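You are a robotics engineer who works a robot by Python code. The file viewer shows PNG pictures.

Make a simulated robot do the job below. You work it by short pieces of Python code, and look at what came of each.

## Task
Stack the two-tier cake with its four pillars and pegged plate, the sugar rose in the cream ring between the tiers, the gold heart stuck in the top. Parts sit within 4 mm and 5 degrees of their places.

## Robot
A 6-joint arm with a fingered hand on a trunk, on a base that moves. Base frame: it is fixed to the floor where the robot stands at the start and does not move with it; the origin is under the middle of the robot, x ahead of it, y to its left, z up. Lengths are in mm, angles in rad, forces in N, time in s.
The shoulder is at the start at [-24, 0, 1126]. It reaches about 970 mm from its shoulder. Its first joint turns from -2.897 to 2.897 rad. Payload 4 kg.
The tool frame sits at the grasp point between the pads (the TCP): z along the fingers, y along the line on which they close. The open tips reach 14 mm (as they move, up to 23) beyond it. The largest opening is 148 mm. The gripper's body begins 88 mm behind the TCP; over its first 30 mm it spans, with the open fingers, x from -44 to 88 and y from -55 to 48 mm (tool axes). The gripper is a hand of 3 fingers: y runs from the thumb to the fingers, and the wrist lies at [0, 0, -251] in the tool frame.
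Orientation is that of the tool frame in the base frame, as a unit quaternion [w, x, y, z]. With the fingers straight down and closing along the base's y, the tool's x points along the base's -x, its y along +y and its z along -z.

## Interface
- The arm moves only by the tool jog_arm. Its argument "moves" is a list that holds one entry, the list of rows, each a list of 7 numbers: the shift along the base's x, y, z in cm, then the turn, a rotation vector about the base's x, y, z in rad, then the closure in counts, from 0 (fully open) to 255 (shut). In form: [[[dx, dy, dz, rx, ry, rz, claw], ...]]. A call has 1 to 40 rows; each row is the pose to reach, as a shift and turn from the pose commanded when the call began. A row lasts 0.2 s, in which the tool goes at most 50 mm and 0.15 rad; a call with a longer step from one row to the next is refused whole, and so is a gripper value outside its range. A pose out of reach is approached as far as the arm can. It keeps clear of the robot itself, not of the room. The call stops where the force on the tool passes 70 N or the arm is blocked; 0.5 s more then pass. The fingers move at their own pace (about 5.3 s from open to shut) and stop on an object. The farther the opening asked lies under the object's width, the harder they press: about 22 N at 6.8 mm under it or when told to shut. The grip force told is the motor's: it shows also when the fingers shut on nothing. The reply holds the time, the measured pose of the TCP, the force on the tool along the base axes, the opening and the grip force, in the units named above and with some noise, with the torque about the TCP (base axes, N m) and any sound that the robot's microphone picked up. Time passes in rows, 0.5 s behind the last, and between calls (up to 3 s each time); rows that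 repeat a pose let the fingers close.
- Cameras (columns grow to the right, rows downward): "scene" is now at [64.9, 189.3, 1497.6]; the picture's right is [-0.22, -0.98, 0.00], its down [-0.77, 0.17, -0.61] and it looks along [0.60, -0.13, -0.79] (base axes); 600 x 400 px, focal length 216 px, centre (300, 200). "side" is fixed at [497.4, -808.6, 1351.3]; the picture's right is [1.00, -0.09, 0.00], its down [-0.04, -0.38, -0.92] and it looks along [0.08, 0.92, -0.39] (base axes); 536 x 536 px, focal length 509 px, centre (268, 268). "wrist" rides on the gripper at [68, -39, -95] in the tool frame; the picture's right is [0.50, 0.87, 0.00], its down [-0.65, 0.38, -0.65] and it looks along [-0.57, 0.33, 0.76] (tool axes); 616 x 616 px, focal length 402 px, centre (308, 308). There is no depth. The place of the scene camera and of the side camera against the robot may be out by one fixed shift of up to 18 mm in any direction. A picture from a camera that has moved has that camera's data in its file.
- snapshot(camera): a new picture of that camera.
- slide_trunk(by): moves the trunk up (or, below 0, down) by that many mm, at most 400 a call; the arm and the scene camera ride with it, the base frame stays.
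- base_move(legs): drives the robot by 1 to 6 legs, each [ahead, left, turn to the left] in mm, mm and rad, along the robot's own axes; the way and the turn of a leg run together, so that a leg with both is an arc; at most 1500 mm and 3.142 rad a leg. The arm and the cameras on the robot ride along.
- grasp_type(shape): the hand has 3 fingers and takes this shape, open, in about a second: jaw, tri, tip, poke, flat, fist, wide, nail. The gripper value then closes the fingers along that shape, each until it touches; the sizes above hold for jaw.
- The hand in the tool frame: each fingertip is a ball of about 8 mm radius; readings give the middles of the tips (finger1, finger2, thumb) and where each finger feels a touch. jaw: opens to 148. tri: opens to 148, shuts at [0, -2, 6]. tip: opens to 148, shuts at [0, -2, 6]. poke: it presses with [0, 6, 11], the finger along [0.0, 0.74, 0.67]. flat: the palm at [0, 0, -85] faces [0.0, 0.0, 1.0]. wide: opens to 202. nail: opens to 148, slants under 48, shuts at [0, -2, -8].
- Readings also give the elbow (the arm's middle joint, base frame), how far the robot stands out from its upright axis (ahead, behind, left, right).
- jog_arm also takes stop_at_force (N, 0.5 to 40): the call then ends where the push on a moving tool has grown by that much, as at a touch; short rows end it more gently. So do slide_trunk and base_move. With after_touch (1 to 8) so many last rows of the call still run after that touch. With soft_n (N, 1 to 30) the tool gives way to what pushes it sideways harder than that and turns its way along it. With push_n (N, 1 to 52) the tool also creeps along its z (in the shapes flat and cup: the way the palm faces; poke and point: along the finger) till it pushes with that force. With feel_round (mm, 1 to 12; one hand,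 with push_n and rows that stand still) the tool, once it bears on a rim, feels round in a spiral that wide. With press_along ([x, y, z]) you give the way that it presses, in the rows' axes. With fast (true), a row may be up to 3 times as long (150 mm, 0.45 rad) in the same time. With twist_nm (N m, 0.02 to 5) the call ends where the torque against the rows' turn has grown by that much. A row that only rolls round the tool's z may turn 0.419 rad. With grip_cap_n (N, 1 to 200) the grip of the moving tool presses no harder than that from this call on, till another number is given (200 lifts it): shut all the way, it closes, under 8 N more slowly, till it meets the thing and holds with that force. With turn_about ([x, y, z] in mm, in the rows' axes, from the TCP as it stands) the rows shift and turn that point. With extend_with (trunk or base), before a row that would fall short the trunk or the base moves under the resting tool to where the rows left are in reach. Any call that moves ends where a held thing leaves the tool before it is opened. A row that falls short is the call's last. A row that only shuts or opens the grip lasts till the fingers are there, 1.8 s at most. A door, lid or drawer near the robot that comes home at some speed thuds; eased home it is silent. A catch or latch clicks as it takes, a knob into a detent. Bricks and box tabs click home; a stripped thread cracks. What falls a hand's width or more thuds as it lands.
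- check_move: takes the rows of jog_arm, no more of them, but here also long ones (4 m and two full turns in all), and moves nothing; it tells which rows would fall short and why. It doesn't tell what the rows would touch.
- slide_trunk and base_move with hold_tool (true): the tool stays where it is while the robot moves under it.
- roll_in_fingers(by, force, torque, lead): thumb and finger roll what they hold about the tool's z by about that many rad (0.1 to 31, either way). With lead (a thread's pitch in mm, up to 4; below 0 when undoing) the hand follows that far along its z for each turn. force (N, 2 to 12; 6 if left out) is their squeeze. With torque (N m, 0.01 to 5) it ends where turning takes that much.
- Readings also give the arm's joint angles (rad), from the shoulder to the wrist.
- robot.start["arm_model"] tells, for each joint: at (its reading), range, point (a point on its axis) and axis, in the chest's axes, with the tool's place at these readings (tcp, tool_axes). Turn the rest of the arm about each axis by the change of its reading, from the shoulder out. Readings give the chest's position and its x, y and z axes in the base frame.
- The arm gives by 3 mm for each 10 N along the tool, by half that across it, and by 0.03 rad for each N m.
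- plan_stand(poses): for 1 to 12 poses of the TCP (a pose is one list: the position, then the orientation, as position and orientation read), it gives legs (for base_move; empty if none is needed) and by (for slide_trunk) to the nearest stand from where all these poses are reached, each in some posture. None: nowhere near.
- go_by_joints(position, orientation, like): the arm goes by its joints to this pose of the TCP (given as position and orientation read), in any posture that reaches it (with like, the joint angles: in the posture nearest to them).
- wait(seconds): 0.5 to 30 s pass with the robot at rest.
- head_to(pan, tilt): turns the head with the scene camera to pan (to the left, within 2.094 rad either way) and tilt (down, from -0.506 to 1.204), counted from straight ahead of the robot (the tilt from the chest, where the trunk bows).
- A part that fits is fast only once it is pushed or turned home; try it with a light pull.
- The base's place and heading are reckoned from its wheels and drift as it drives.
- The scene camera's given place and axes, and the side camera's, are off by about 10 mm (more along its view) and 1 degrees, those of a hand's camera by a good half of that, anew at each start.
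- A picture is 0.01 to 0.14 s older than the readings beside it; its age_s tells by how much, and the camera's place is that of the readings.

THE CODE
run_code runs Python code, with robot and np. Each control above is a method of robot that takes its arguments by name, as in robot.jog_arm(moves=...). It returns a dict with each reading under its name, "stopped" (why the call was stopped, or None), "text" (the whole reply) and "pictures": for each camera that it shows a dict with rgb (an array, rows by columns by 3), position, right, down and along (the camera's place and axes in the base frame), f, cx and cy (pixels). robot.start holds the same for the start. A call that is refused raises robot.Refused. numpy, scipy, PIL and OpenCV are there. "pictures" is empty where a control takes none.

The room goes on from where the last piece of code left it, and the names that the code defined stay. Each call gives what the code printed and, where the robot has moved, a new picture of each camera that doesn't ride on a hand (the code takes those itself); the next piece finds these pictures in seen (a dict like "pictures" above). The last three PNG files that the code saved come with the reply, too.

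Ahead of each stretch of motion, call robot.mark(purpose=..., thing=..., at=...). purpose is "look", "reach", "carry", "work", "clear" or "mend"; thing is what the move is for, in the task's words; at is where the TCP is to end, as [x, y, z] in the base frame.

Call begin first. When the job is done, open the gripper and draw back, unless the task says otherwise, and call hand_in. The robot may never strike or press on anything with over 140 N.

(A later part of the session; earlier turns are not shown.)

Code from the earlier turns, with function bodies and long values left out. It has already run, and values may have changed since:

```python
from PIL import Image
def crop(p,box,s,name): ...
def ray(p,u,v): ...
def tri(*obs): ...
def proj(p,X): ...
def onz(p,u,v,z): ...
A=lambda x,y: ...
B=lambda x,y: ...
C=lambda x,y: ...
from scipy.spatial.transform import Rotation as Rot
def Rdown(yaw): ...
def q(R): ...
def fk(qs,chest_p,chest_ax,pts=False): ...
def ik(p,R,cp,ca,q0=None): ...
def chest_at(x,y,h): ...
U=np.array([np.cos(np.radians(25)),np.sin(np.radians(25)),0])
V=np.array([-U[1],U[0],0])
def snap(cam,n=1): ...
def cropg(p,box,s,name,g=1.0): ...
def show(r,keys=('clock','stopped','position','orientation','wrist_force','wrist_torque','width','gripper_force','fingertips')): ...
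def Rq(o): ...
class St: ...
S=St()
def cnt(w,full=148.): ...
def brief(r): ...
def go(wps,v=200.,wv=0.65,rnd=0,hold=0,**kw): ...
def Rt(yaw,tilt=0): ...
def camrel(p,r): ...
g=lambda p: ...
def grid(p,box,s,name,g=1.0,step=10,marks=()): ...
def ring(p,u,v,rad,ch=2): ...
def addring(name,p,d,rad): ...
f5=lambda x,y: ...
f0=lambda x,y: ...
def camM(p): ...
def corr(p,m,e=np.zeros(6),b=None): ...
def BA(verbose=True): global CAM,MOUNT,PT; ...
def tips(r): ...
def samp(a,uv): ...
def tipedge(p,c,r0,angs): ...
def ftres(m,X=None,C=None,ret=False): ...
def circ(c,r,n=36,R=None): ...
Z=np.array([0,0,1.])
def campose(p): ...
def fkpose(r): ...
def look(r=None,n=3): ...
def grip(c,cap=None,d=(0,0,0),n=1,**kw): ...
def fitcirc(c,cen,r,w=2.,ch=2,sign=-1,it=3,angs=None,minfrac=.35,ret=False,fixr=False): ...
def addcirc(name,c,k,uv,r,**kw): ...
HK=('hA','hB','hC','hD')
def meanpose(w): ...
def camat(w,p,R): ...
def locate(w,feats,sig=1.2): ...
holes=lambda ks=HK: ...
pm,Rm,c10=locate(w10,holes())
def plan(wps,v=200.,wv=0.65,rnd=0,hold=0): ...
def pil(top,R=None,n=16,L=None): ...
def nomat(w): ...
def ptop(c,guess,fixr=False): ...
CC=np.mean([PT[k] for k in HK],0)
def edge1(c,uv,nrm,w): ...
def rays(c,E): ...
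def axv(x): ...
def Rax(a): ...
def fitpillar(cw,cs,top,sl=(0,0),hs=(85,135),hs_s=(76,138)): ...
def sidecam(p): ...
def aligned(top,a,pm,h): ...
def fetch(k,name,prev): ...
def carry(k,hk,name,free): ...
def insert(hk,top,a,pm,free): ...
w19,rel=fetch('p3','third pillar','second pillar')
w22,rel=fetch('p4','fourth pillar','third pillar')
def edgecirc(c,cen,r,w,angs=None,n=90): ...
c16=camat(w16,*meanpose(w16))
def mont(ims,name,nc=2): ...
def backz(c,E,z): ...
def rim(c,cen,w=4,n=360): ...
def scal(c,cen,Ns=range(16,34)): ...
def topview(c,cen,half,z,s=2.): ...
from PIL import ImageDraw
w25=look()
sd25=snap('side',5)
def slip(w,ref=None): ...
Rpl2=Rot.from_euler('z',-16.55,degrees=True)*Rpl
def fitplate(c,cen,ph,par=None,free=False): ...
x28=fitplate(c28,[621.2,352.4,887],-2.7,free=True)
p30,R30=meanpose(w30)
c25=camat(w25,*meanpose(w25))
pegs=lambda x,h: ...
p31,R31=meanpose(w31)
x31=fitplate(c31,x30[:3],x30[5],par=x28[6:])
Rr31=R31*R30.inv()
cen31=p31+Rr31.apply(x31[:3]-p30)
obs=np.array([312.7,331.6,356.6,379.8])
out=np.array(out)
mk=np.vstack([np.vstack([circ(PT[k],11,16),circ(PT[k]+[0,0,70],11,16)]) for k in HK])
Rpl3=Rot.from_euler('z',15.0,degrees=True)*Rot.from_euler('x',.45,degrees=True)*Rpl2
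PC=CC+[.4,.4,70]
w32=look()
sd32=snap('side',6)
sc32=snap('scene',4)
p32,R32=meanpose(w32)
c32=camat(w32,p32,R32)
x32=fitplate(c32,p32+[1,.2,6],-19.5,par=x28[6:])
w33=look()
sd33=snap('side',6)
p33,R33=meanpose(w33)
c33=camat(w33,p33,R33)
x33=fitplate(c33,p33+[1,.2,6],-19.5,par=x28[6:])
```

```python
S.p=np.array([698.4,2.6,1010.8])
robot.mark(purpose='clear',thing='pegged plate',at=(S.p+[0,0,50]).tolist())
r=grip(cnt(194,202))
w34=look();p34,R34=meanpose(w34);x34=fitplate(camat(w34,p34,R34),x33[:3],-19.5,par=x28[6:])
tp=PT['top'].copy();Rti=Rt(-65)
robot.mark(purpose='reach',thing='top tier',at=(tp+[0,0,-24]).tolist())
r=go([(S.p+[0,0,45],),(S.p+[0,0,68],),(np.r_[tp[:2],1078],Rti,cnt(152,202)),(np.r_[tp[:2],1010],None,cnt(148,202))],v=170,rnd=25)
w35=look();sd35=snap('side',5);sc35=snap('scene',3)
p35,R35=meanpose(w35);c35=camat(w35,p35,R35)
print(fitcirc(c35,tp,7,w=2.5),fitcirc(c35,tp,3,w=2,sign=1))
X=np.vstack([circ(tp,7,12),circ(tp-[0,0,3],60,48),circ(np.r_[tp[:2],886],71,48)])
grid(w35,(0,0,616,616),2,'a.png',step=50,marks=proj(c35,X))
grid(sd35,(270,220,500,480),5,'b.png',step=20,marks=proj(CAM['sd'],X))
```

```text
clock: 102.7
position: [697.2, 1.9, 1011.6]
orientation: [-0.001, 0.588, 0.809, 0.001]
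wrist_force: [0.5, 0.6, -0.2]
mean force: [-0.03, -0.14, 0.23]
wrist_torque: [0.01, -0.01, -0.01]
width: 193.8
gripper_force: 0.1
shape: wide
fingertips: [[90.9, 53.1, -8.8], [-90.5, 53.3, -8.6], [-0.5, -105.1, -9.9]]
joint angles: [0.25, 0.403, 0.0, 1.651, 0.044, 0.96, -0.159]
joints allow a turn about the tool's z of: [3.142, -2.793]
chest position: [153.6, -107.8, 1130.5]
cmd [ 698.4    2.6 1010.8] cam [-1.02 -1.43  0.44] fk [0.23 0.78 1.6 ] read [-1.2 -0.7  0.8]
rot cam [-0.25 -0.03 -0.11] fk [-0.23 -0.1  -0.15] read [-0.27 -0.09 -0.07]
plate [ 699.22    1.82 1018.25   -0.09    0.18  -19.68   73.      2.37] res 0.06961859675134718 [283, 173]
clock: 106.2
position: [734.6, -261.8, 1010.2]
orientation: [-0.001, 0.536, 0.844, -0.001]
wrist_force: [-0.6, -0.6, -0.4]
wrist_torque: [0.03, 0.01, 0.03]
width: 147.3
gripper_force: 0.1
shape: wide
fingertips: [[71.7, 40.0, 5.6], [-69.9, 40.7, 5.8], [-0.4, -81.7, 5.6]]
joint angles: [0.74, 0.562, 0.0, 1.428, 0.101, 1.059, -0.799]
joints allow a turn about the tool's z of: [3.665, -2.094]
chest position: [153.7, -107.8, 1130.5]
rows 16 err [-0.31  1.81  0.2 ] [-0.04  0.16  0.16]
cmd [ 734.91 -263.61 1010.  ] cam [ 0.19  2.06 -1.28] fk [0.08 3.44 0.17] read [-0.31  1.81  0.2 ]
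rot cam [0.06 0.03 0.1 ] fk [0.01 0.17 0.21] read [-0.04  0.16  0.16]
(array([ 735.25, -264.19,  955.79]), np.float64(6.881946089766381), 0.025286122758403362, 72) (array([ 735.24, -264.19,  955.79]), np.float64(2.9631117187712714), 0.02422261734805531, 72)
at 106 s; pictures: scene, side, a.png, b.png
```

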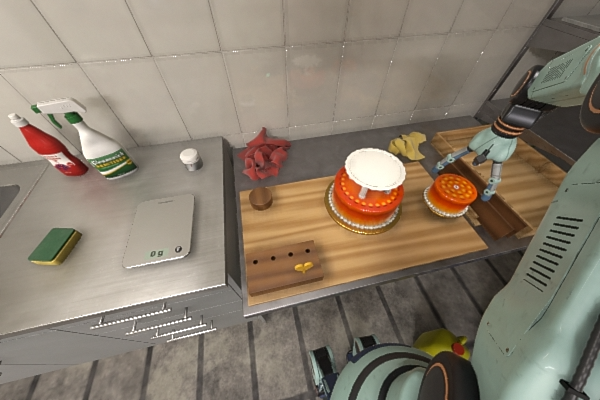

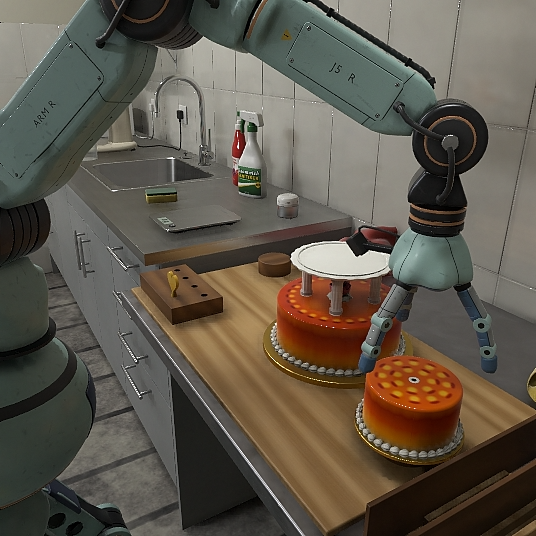

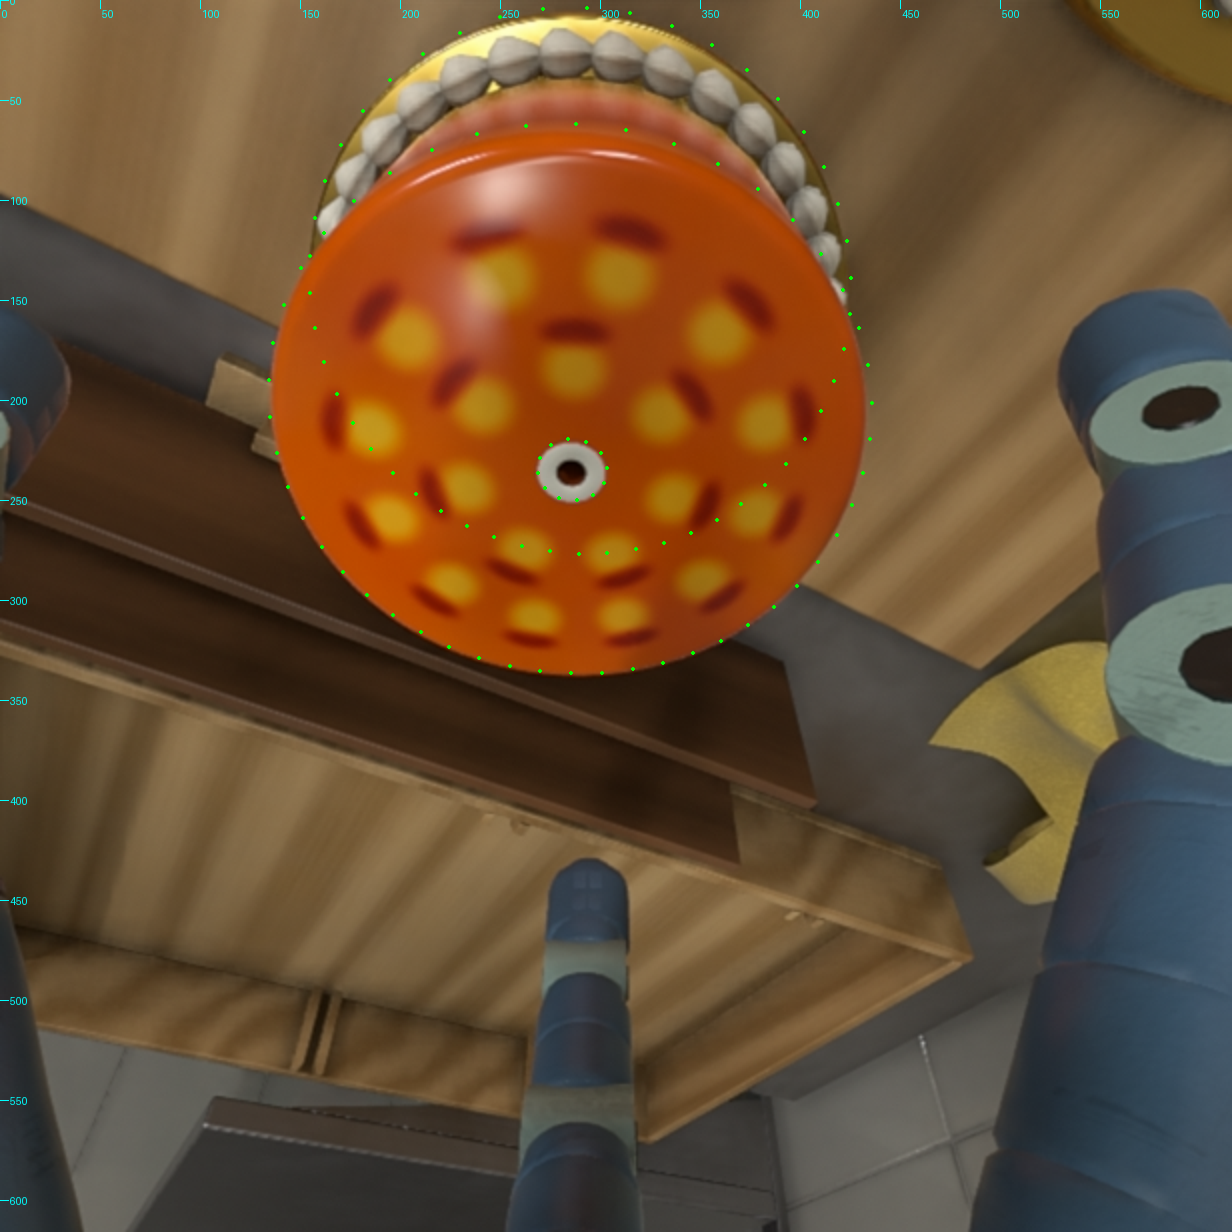

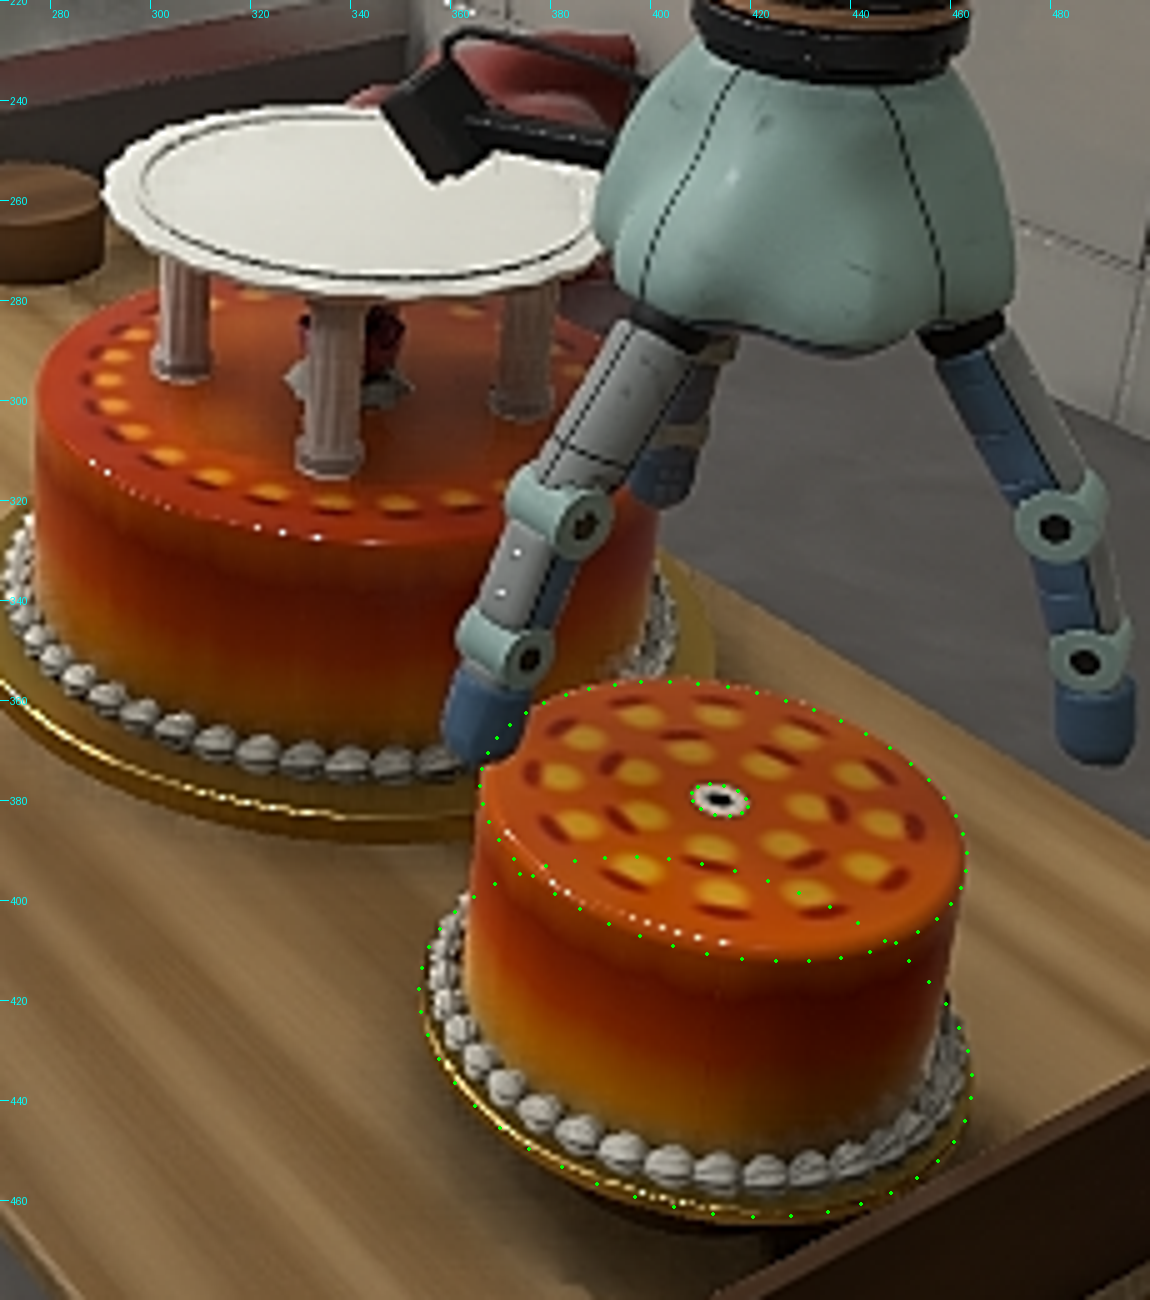

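```python
X,e=tri((c35,408,401),(CAM['sc1'],446.5,158.8),(c10,213,408));print('drawer corner',X,e,'gap in v',(X-tp)@V)
assert (X-tp)@V<-92
r=go([([735.0,-265.3,930.5],)],v=90)
w36=look();sd36=snap('side',4)
p36,R36=meanpose(w36);c36=camat(w36,p36,R36)
for dz in(-1,0,1):
    x,rr,_,_=fitcirc(c36,tp+[0,0,dz],7,w=2.5);print(x-p36,rr)
grid(w36,(0,0,616,616),1,'a.png',step=50)
grid(sd36,(320,240,500,480),4,'b.png',step=20)
```

```text
drawer corner [ 922.29 -289.24  886.72] [20.444387702547495, 20.84087024528665, 41.26259325289151] gap in v -102.4235101816285
clock: 107.9
position: [733.5, -263.6, 931.7]
orientation: [0.0, 0.536, 0.844, -0.001]
wrist_force: [0.0, -0.6, -0.1]
wrist_torque: [-0.01, -0.02, 0.06]
width: 147.3
gripper_force: 0.0
shape: wide
fingertips: [[71.7, 40.0, 5.6], [-71.3, 39.8, 6.2], [-0.4, -81.7, 5.6]]
joint angles: [0.733, 0.665, 0.0, 1.489, 0.112, 0.895, -0.81]
joints allow a turn about the tool's z of: [3.84, -2.094]
chest position: [153.6, -107.8, 1130.5]
rows 7 err [-1.5  1.7  1.2] [-0.1   0.06  0.16]
cmd [ 735.  -265.3  930.5] cam [-1.53  2.21  1.56] fk [-1.06  2.3   1.35] read [-1.5  1.7  1.2]
rot cam [0.1  0.14 0.18] fk [-0.    0.15  0.06] read [-0.1   0.06  0.16]
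[ 2.53 -1.95 22.92] 6.948548432391964
[ 1.55 -1.14 23.92] 6.843678040632974
[ 0.56 -0.33 24.92] 6.7386657018289435
at 108 s; pictures: scene, side, a.png, b.png
```

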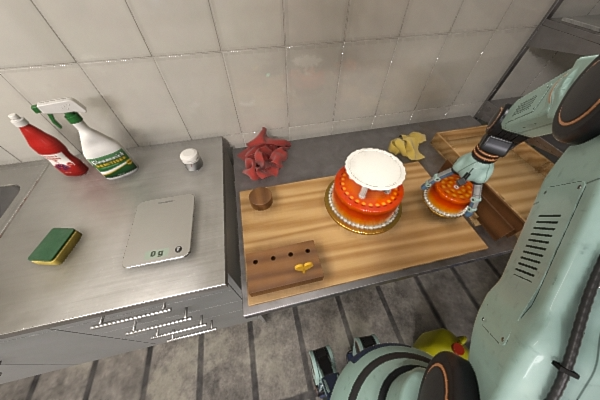

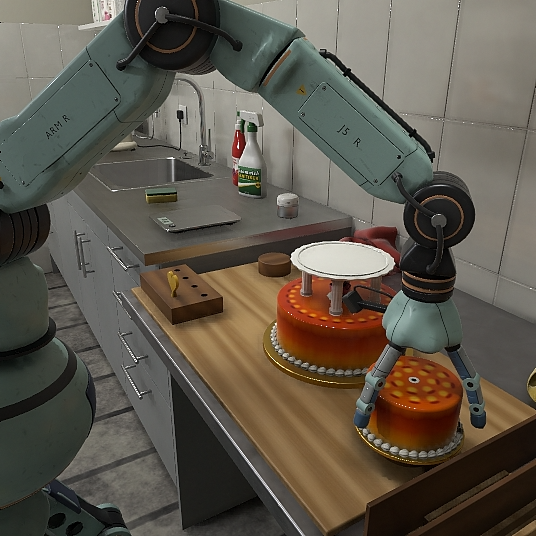

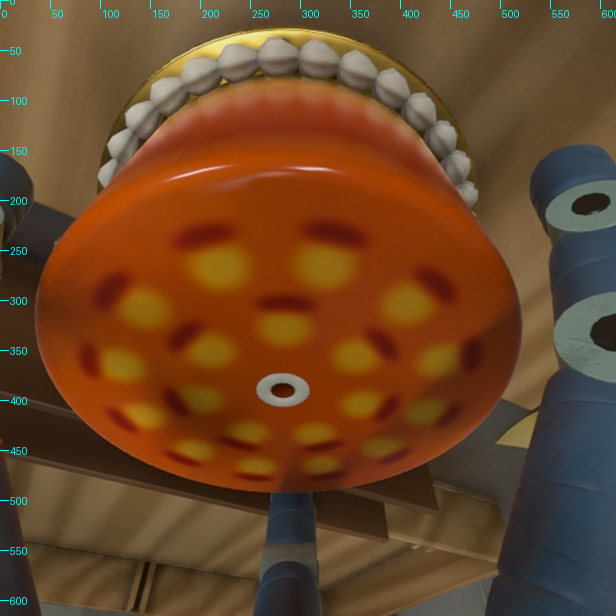

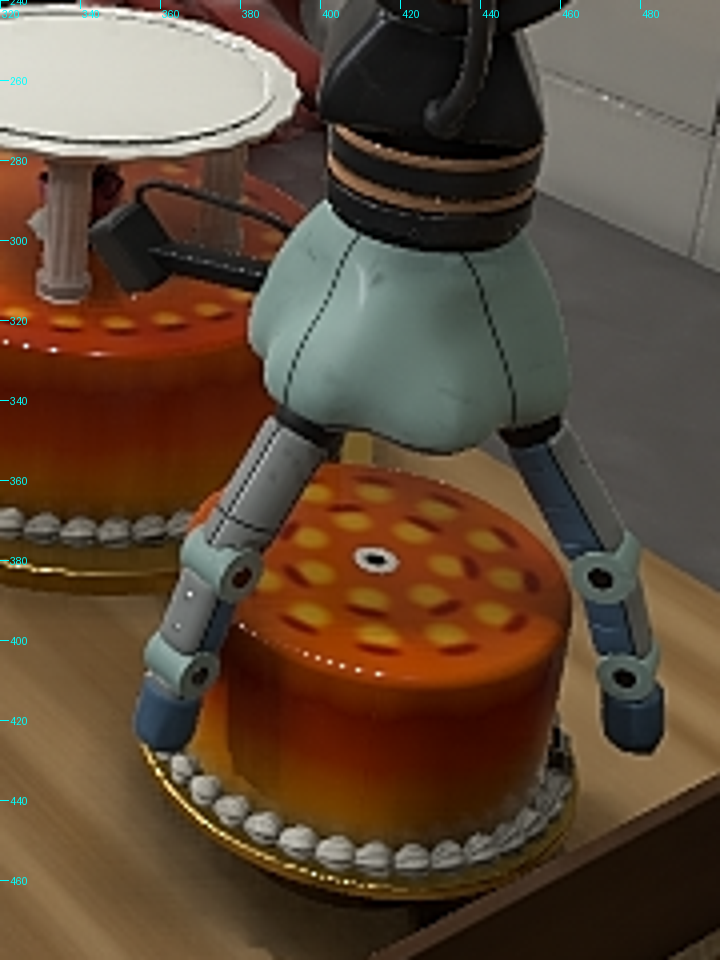

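```python
r=grip(255,10)
w37=look();p37,R37=meanpose(w37);c37=camat(w37,p37,R37)
x,rr,_,_=fitcirc(c37,tp,7,w=2.5);print('before lift',x-p37,rr);rel37=x-p37
assert len(r.get('touch',[]))==3 and 112<r['width']<124
robot.mark(purpose='carry',thing='top tier',at=[699,2,1067])
r=go([(S.p+[0,0,14],)],v=40)
w38=look();p38,R38=meanpose(w38);c38=camat(w38,p38,R38);sd38=snap('side',4)
x,rr,_,_=fitcirc(c38,p38+rel37,7,w=2.5);print('after lift',x-p38,rr)
mont([grid(w37,(0,0,616,616),1,None,step=50),grid(w38,(0,0,616,616),1,None,step=50)],'a.png')
grid(sd38,(320,300,500,480),5,'b.png',step=20)
```

```text
clock: 109.9
position: [733.8, -263.6, 931.9]
orientation: [0.0, 0.536, 0.844, -0.001]
wrist_force: [0.4, 0.4, 0.4]
mean force: [-0.08, -0.09, 0.12]
wrist_torque: [-0.03, 0.02, -0.02]
width: 117.1
gripper_force: 10.2
shape: wide
fingertips: [[56.3, 31.8, 5.9], [-57.4, 32.3, 6.4], [0.0, -66.2, 6.2]]
touch: [[52.1, 29.6, 6.0], [-51.5, 30.3, 6.5], [-1.2, -60.1, 7.0]]
joint angles: [0.731, 0.665, 0.0, 1.487, 0.112, 0.895, -0.81]
joints allow a turn about the tool's z of: [3.84, -2.094]
chest position: [153.7, -107.8, 1130.5]
cmd [ 735.  -265.3  930.5] cam [-1.24  2.25  1.78] fk [0.19 3.33 1.74] read [-1.2  1.7  1.4]
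rot cam [0.07 0.14 0.16] fk [-0.02  0.05  0.19] read [-0.1   0.06  0.16]
before lift [ 1.19 -1.21 23.65] 6.855931183096624
clock: 110.8
position: [735.4, -265.0, 944.9]
orientation: [0.0, 0.536, 0.844, -0.001]
wrist_force: [0.0, -0.7, -4.4]
wrist_torque: [-0.01, 0.02, 0.01]
width: 116.0
gripper_force: 9.7
shape: wide
fingertips: [[55.8, 32.0, 6.2], [-57.4, 32.3, 6.4], [0.0, -66.2, 6.2]]
touch: [[52.6, 29.1, 6.4], [-51.3, 29.1, 6.9], [-1.1, -59.5, 6.9]]
joint angles: [0.738, 0.649, 0.0, 1.475, 0.11, 0.923, -0.813]
joints allow a turn about the tool's z of: [3.84, -2.094]
chest position: [153.9, -107.9, 1130.5]
rows 3 err [0.4 0.3 0.4] [-0.1   0.06  0.16]
cmd [ 735.  -265.3  944.5] cam [ 0.02 -0.7  -0.78] fk [ 0.68 -0.03  0.74] read [0.4 0.3 0.4]
rot cam [0.04 0.13 0.07] fk [-0.04  0.04  0.17] read [-0.1   0.06  0.16]
after lift [ 0.65 -0.87 23.65] 6.794335478243925
at 111 s; pictures: scene, side, a.png, b.png
```

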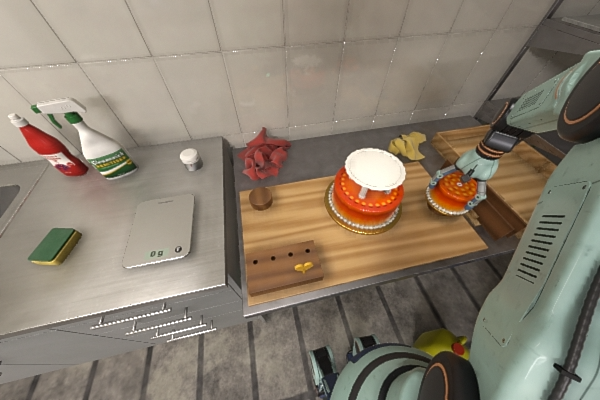

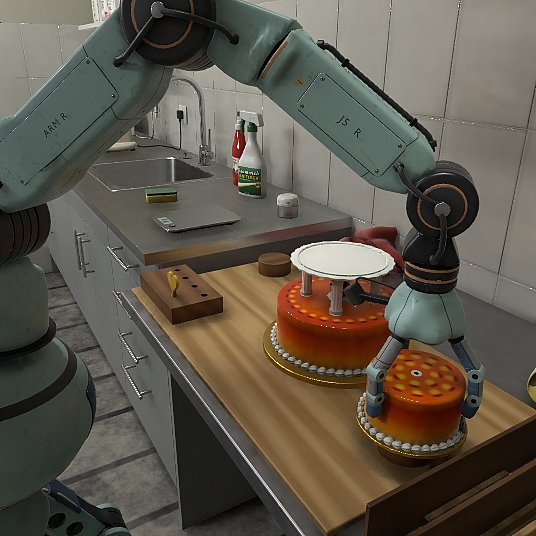

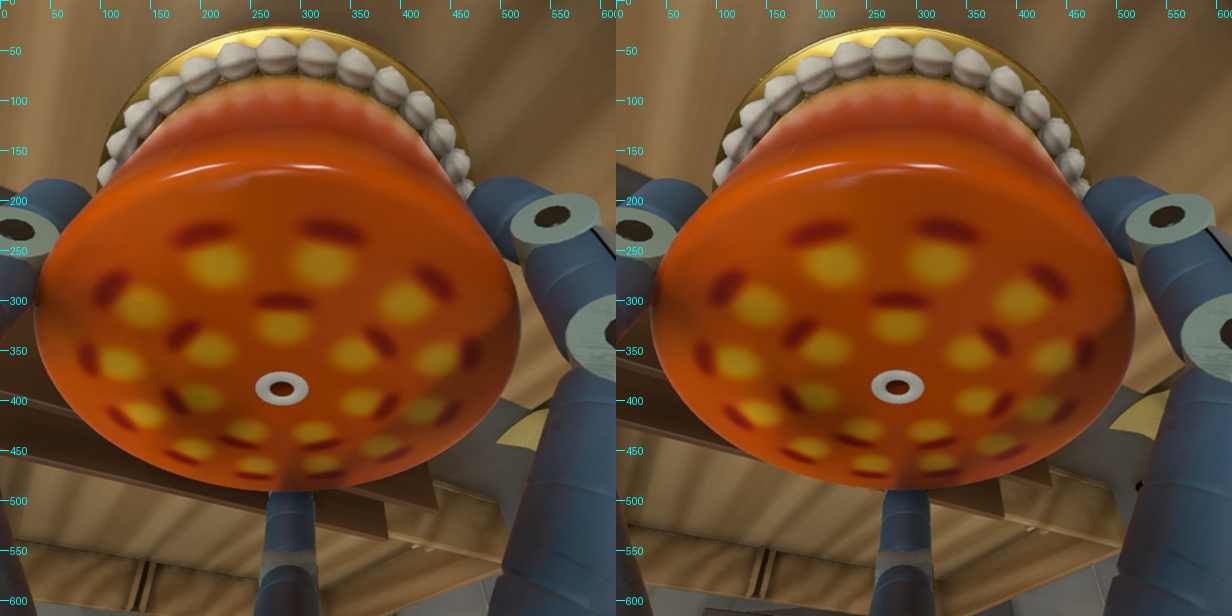

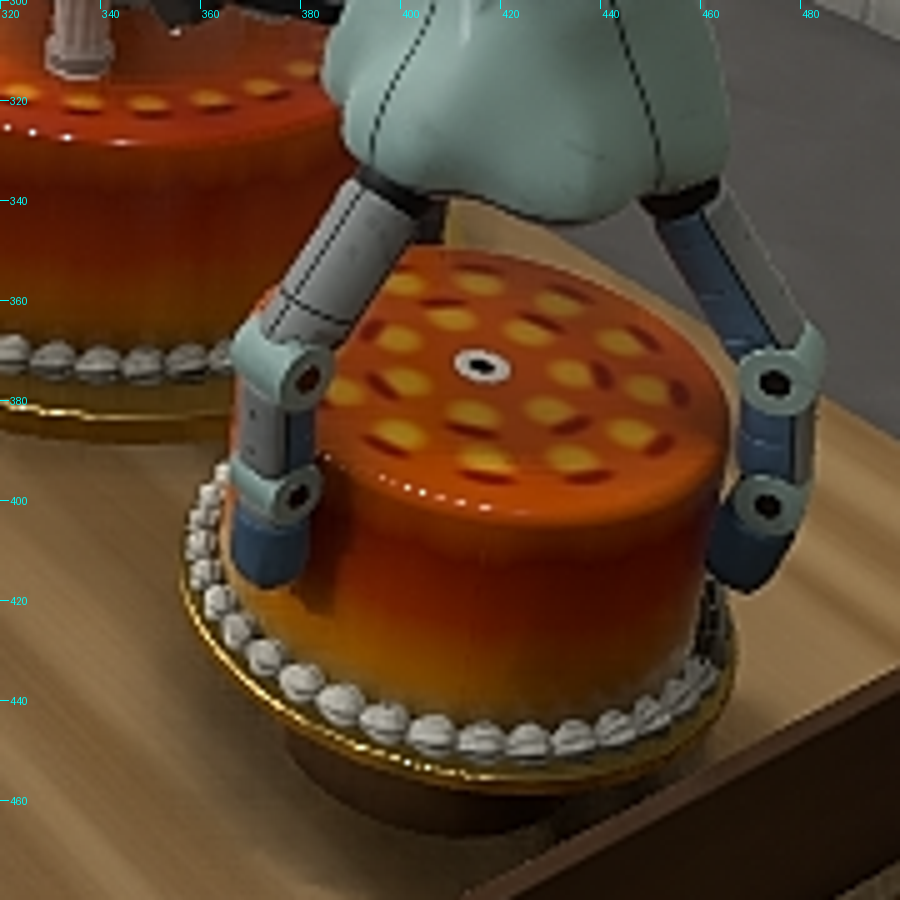

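```python
PLC=np.array([699.2,2.0,1018.3])
hov=np.array([PLC[0]-1.1,PLC[1]+1.1,1079.])
r=go([(np.r_[S.p[:2],1075],),(np.r_[S.p[:2]+[-10,70],1110],),(hov+[0,0,31],),(hov,)],v=140,rnd=30)
w39=look();p39,R39=meanpose(w39);c39=camat(w39,p39,R39);sd39=snap('side',5);sc39=snap('scene',3)
x,rr,_,_=fitcirc(c39,p39+rel37,7,w=2.5);print('in hand',x-p39,rr)
X=np.vstack([circ(PLC+[0,0,2.4],73,72),circ(PLC,87.3,72)])
grid(w39,(0,0,616,400),2,'a.png',step=50,marks=proj(c39,X))
grid(sd39,(280,170,410,300),8,'b.png',marks=proj(CAM['sd'],circ(p39+[1.1,-1.1,-47],70,48)))
```

```text
clock: 115.3
position: [697.2, 1.9, 1079.3]
orientation: [-0.001, 0.536, 0.844, 0.0]
wrist_force: [-0.3, 0.1, -3.7]
wrist_torque: [0.01, 0.0, -0.01]
width: 116.1
gripper_force: 9.9
shape: wide
fingertips: [[55.8, 32.0, 6.2], [-57.4, 32.3, 6.4], [0.0, -66.2, 6.2]]
touch: [[52.0, 28.6, 6.1], [-51.3, 29.7, 7.0], [-1.2, -60.3, 6.6]]
joint angles: [0.251, 0.326, 0.0, 1.567, 0.035, 1.121, -0.278]
joints allow a turn about the tool's z of: [3.142, -2.618]
chest position: [153.9, -107.7, 1130.5]
rows 20 err [-0.9 -1.2  0.3] [0.06 0.1  0.16]
cmd [ 698.1    3.1 1079. ] cam [-1.1  -0.65 -1.21] fk [-0.52  0.68  0.44] read [-0.9 -1.2  0.3]
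rot cam [0.06 0.15 0.09] fk [-0.07 -0.01  0.23] read [0.06 0.1  0.16]
in hand [ 0.48 -0.95 23.65] 6.785240583362089
at 115 s; pictures: scene, side, a.png, b.png
```

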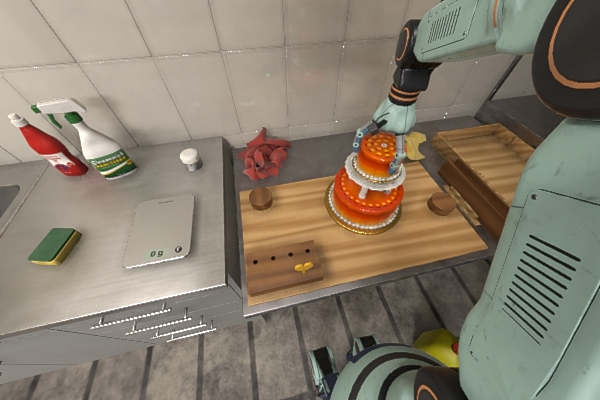

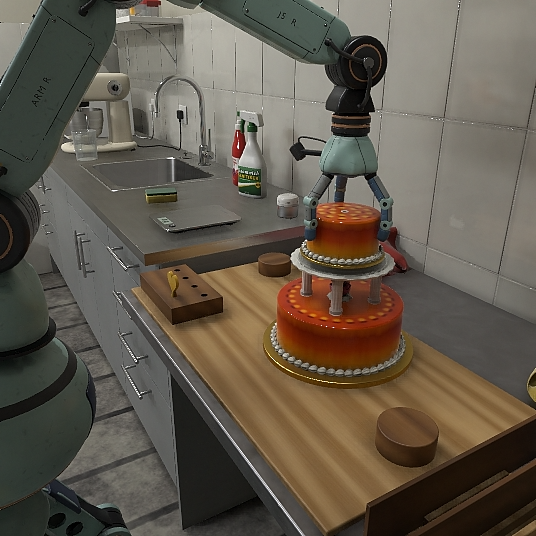

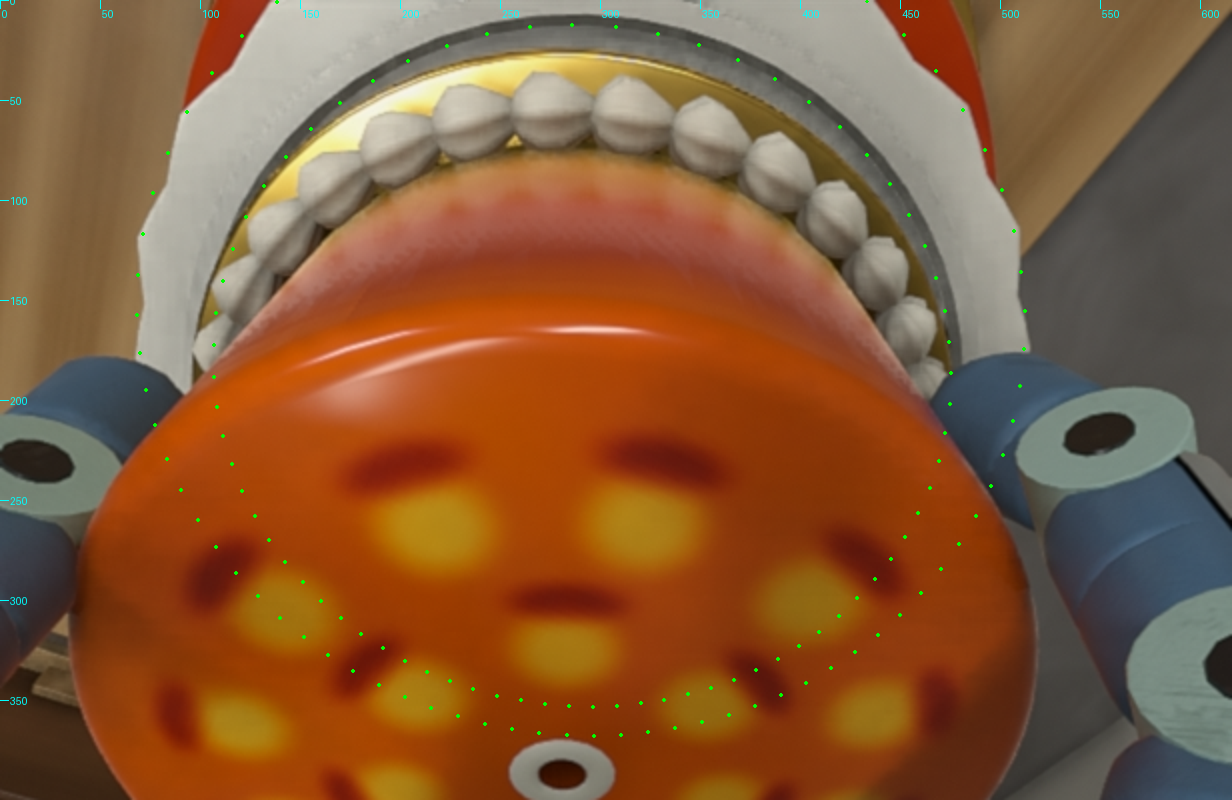

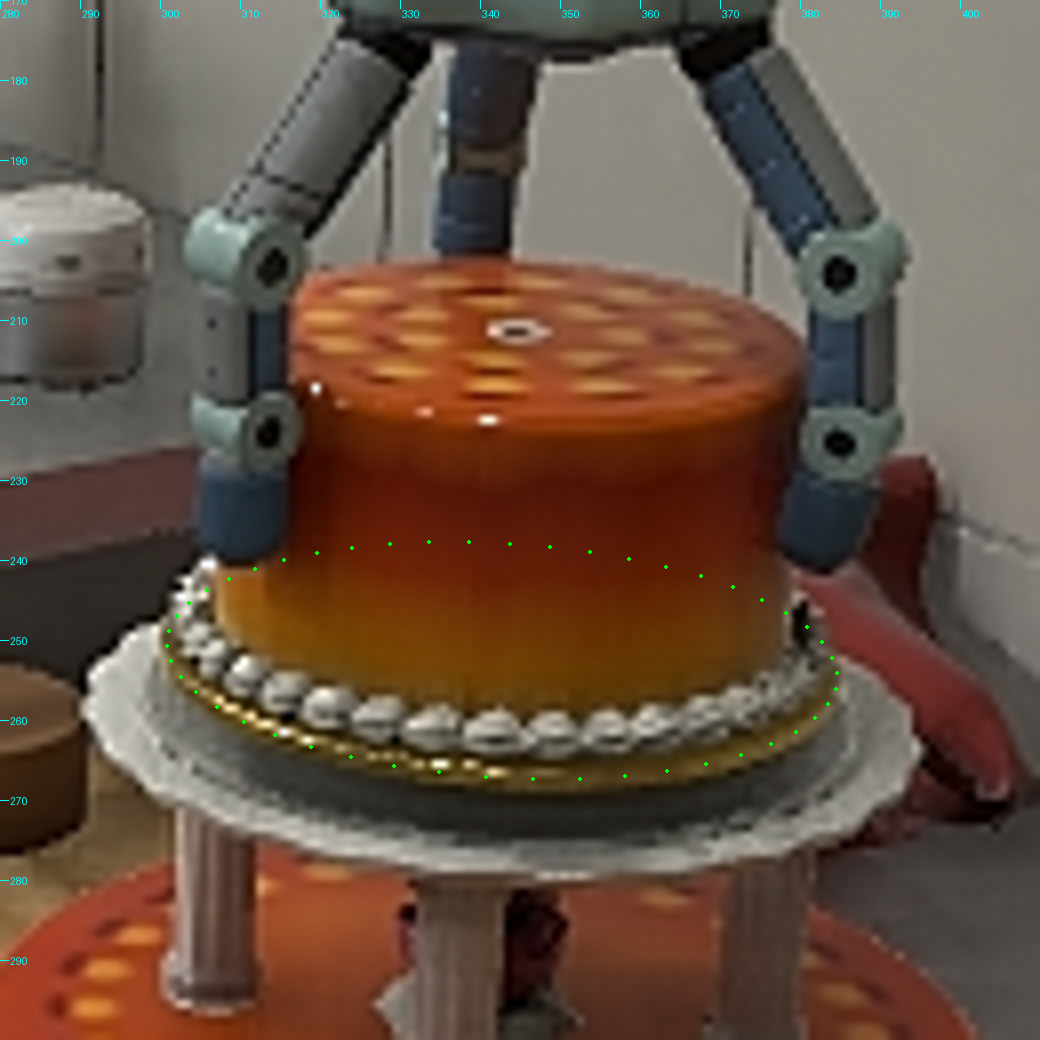

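```python
t=S.p+[.7,.3,0]
r=go([(t+[0,0,-4],),(t+[0,0,-18],)],v=12,stop_at_force=5)
w40=look();p40,R40=meanpose(w40);c40=camat(w40,p40,R40);sd40=snap('side',5)
x,rr,_,_=fitcirc(c40,p40+rel37-[0,0,.5],7,w=2.5);print('top',x,x-PLC,rr)
grid(w40,(0,0,616,400),2,'a.png',step=50,marks=proj(c40,circ(PLC,87.3,72)))
grid(sd40,(280,170,410,300),8,'b.png')
```

```text
clock: 117.5
position: [698.9, 4.4, 1068.5]
orientation: [0.0, 0.536, 0.844, 0.0]
wrist_force: [-0.8, -0.1, -3.1]
wrist_torque: [0.05, -0.01, 0.02]
width: 116.1
gripper_force: 9.9
shape: wide
fingertips: [[55.8, 32.0, 6.2], [-57.4, 32.3, 6.4], [0.0, -66.2, 6.2]]
touch: [[52.5, 29.4, 6.6], [-51.4, 29.1, 7.4], [-0.9, -60.2, 7.2]]
joint angles: [0.25, 0.342, 0.0, 1.574, 0.037, 1.098, -0.278]
joints allow a turn about the tool's z of: [3.142, -2.618]
chest position: [153.7, -107.8, 1130.5]
stopped in row 9: the force on the tool changed by as much as was asked; the commanded pose now lies on the row's line, as far along as the tool got
STOPPED stopped in row 9: the force on the tool changed by as much as was asked; the commanded pose now lies on the row's line, as far along as the tool got
rows 9 err [0.1 1.  7.5] [0.   0.   0.16]
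cmd [ 698.9    4.4 1068.5] cam [-0.32 -1.65 -1.88] fk [0.74 0.22 0.32] read [0. 0. 0.]
rot cam [-0.08  0.04  0.21] fk [0.03 0.   0.2 ] read [0.   0.   0.16]
top [ 700.12    2.44 1091.13] [ 0.92  0.44 72.83] 6.8636905278783695
at 117 s; pictures: scene, side, a.png, b.png
```

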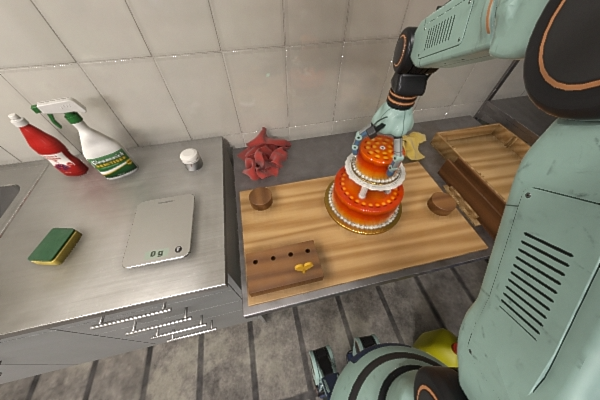

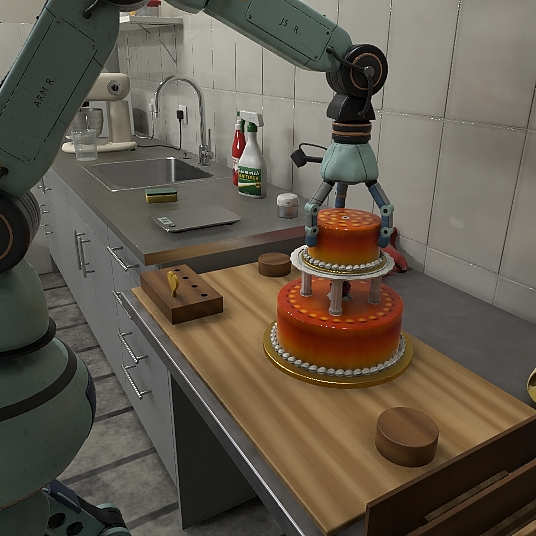

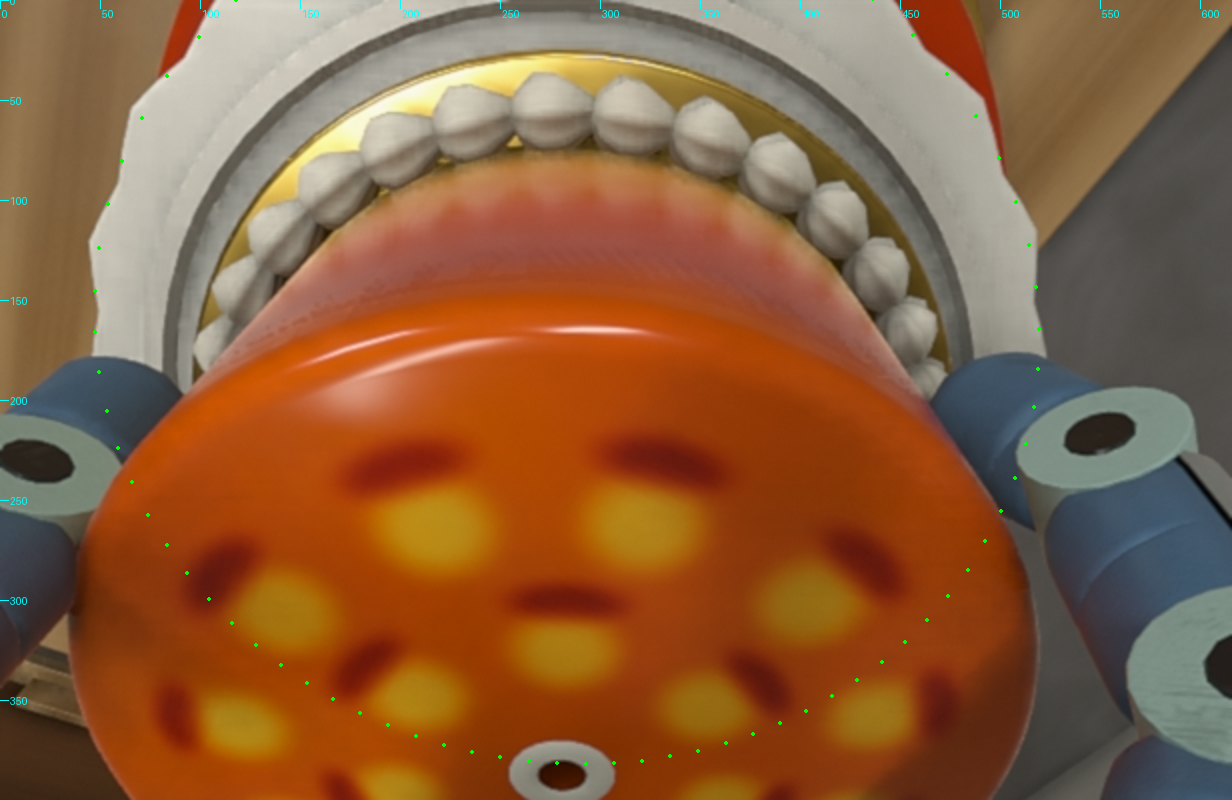

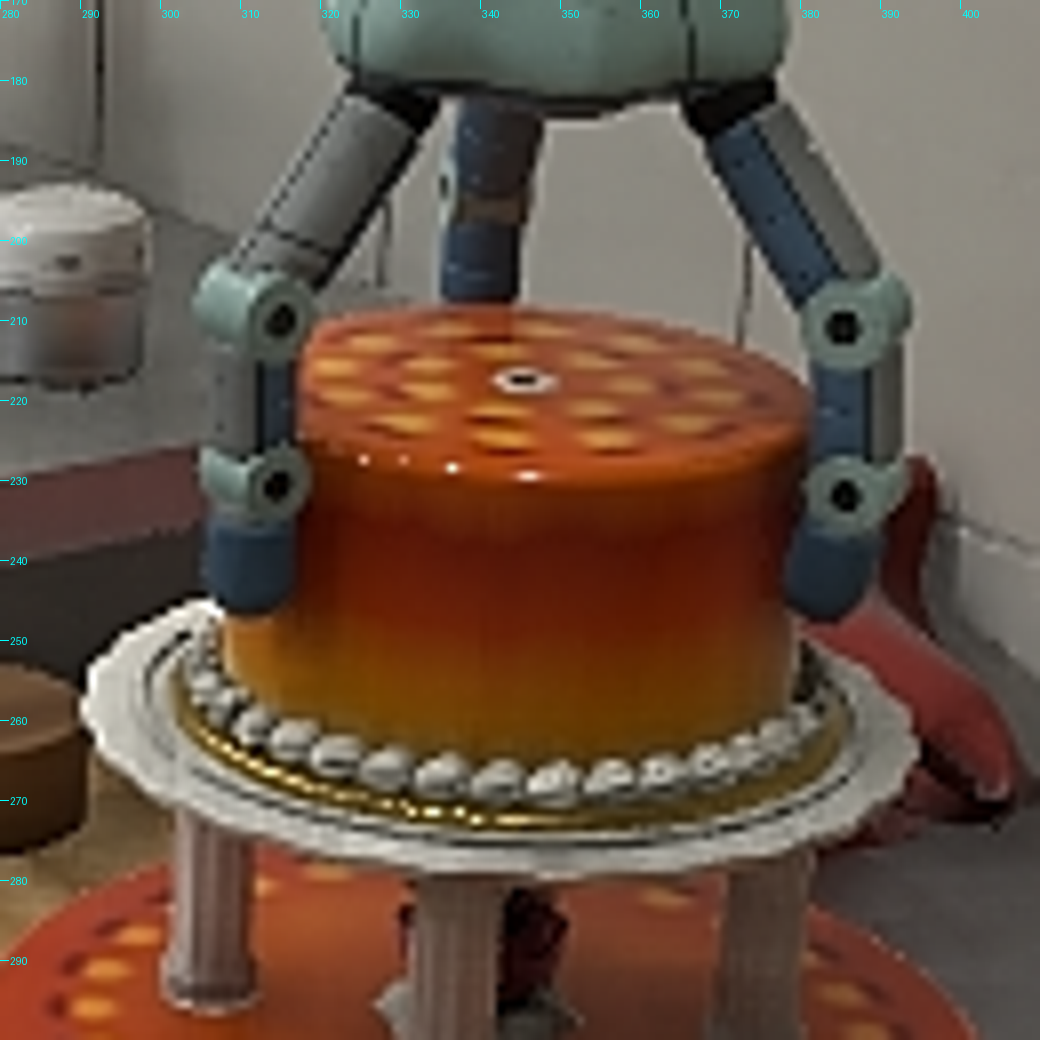

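```python
c19=camat(w19,*meanpose(w19));c22=camat(w22,*meanpose(w22));c4=CAM['w4']
hb,e=tri((CAM['sd'],173.8,296.0),(CAM['w3'],242,227.5),(c16,103,182),(CAM['w11'],54,233),(c4,195.5,414));print(hb,e)
def faceview(c,cen,nrm,half=45,s=6.):
    t_=np.cross(Z,nrm);n=int(2*half*s);g_=(np.arange(n)+.5)/s-half;zz,tt=np.meshgrid(-g_,-g_,indexing='ij')
    X=np.array(cen)+zz[...,None]*Z+tt[...,None]*t_;uv=proj(c,X)
    im=Image.fromarray(np.stack([samp(c['f32'][...,k],uv) for k in range(3)],-1).clip(0,255).astype(np.uint8));d=ImageDraw.Draw(im)
    for a_ in range(-40,41,10):
        for b_ in range(-40,41,10):
            x,y=(a_+half)*s,(b_+half)*s;d.ellipse([x-1,y-1,x+1,y+1],fill='lime' if a_ or b_ else 'red')
    return im
cs_=[CAM['sd'],CAM['sc1'],CAM['sc0'],c4,CAM['w3'],c16,c19,c22,CAM['w0']]
ims=[]
for c in cs_:
    uv=proj(c,hb+[0,0,25]);dist=np.linalg.norm(hb-c['position']);hw=int(max(8,55*c['f']/dist));s=max(1,int(220/hw))
    mk=proj(c,[hb+[0,0,z_] for z_ in range(0,61,10)]+[hb+[0,0,40]+V*v_ for v_ in(-30,-20,-10,10,20,30)])
    ims.append(grid(c,(int(uv[0])-hw,int(uv[1])-hw,int(uv[0])+hw,int(uv[1])+hw),s,None,step=20,marks=mk))
mont(ims,'a.png',3)
mont([faceview(c,hb+[0,0,25]-3*U,U) for c in (CAM['sd'],CAM['sc0'],c4,CAM['w3'])],'b.png')
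```

```text
[396.21 153.07 887.45] [0.7707833586191688, 0.3419592765090847, 1.045289265313026, 0.9802832300802545, 0.179649016024403]
at 117 s; pictures: a.png, b.png
```

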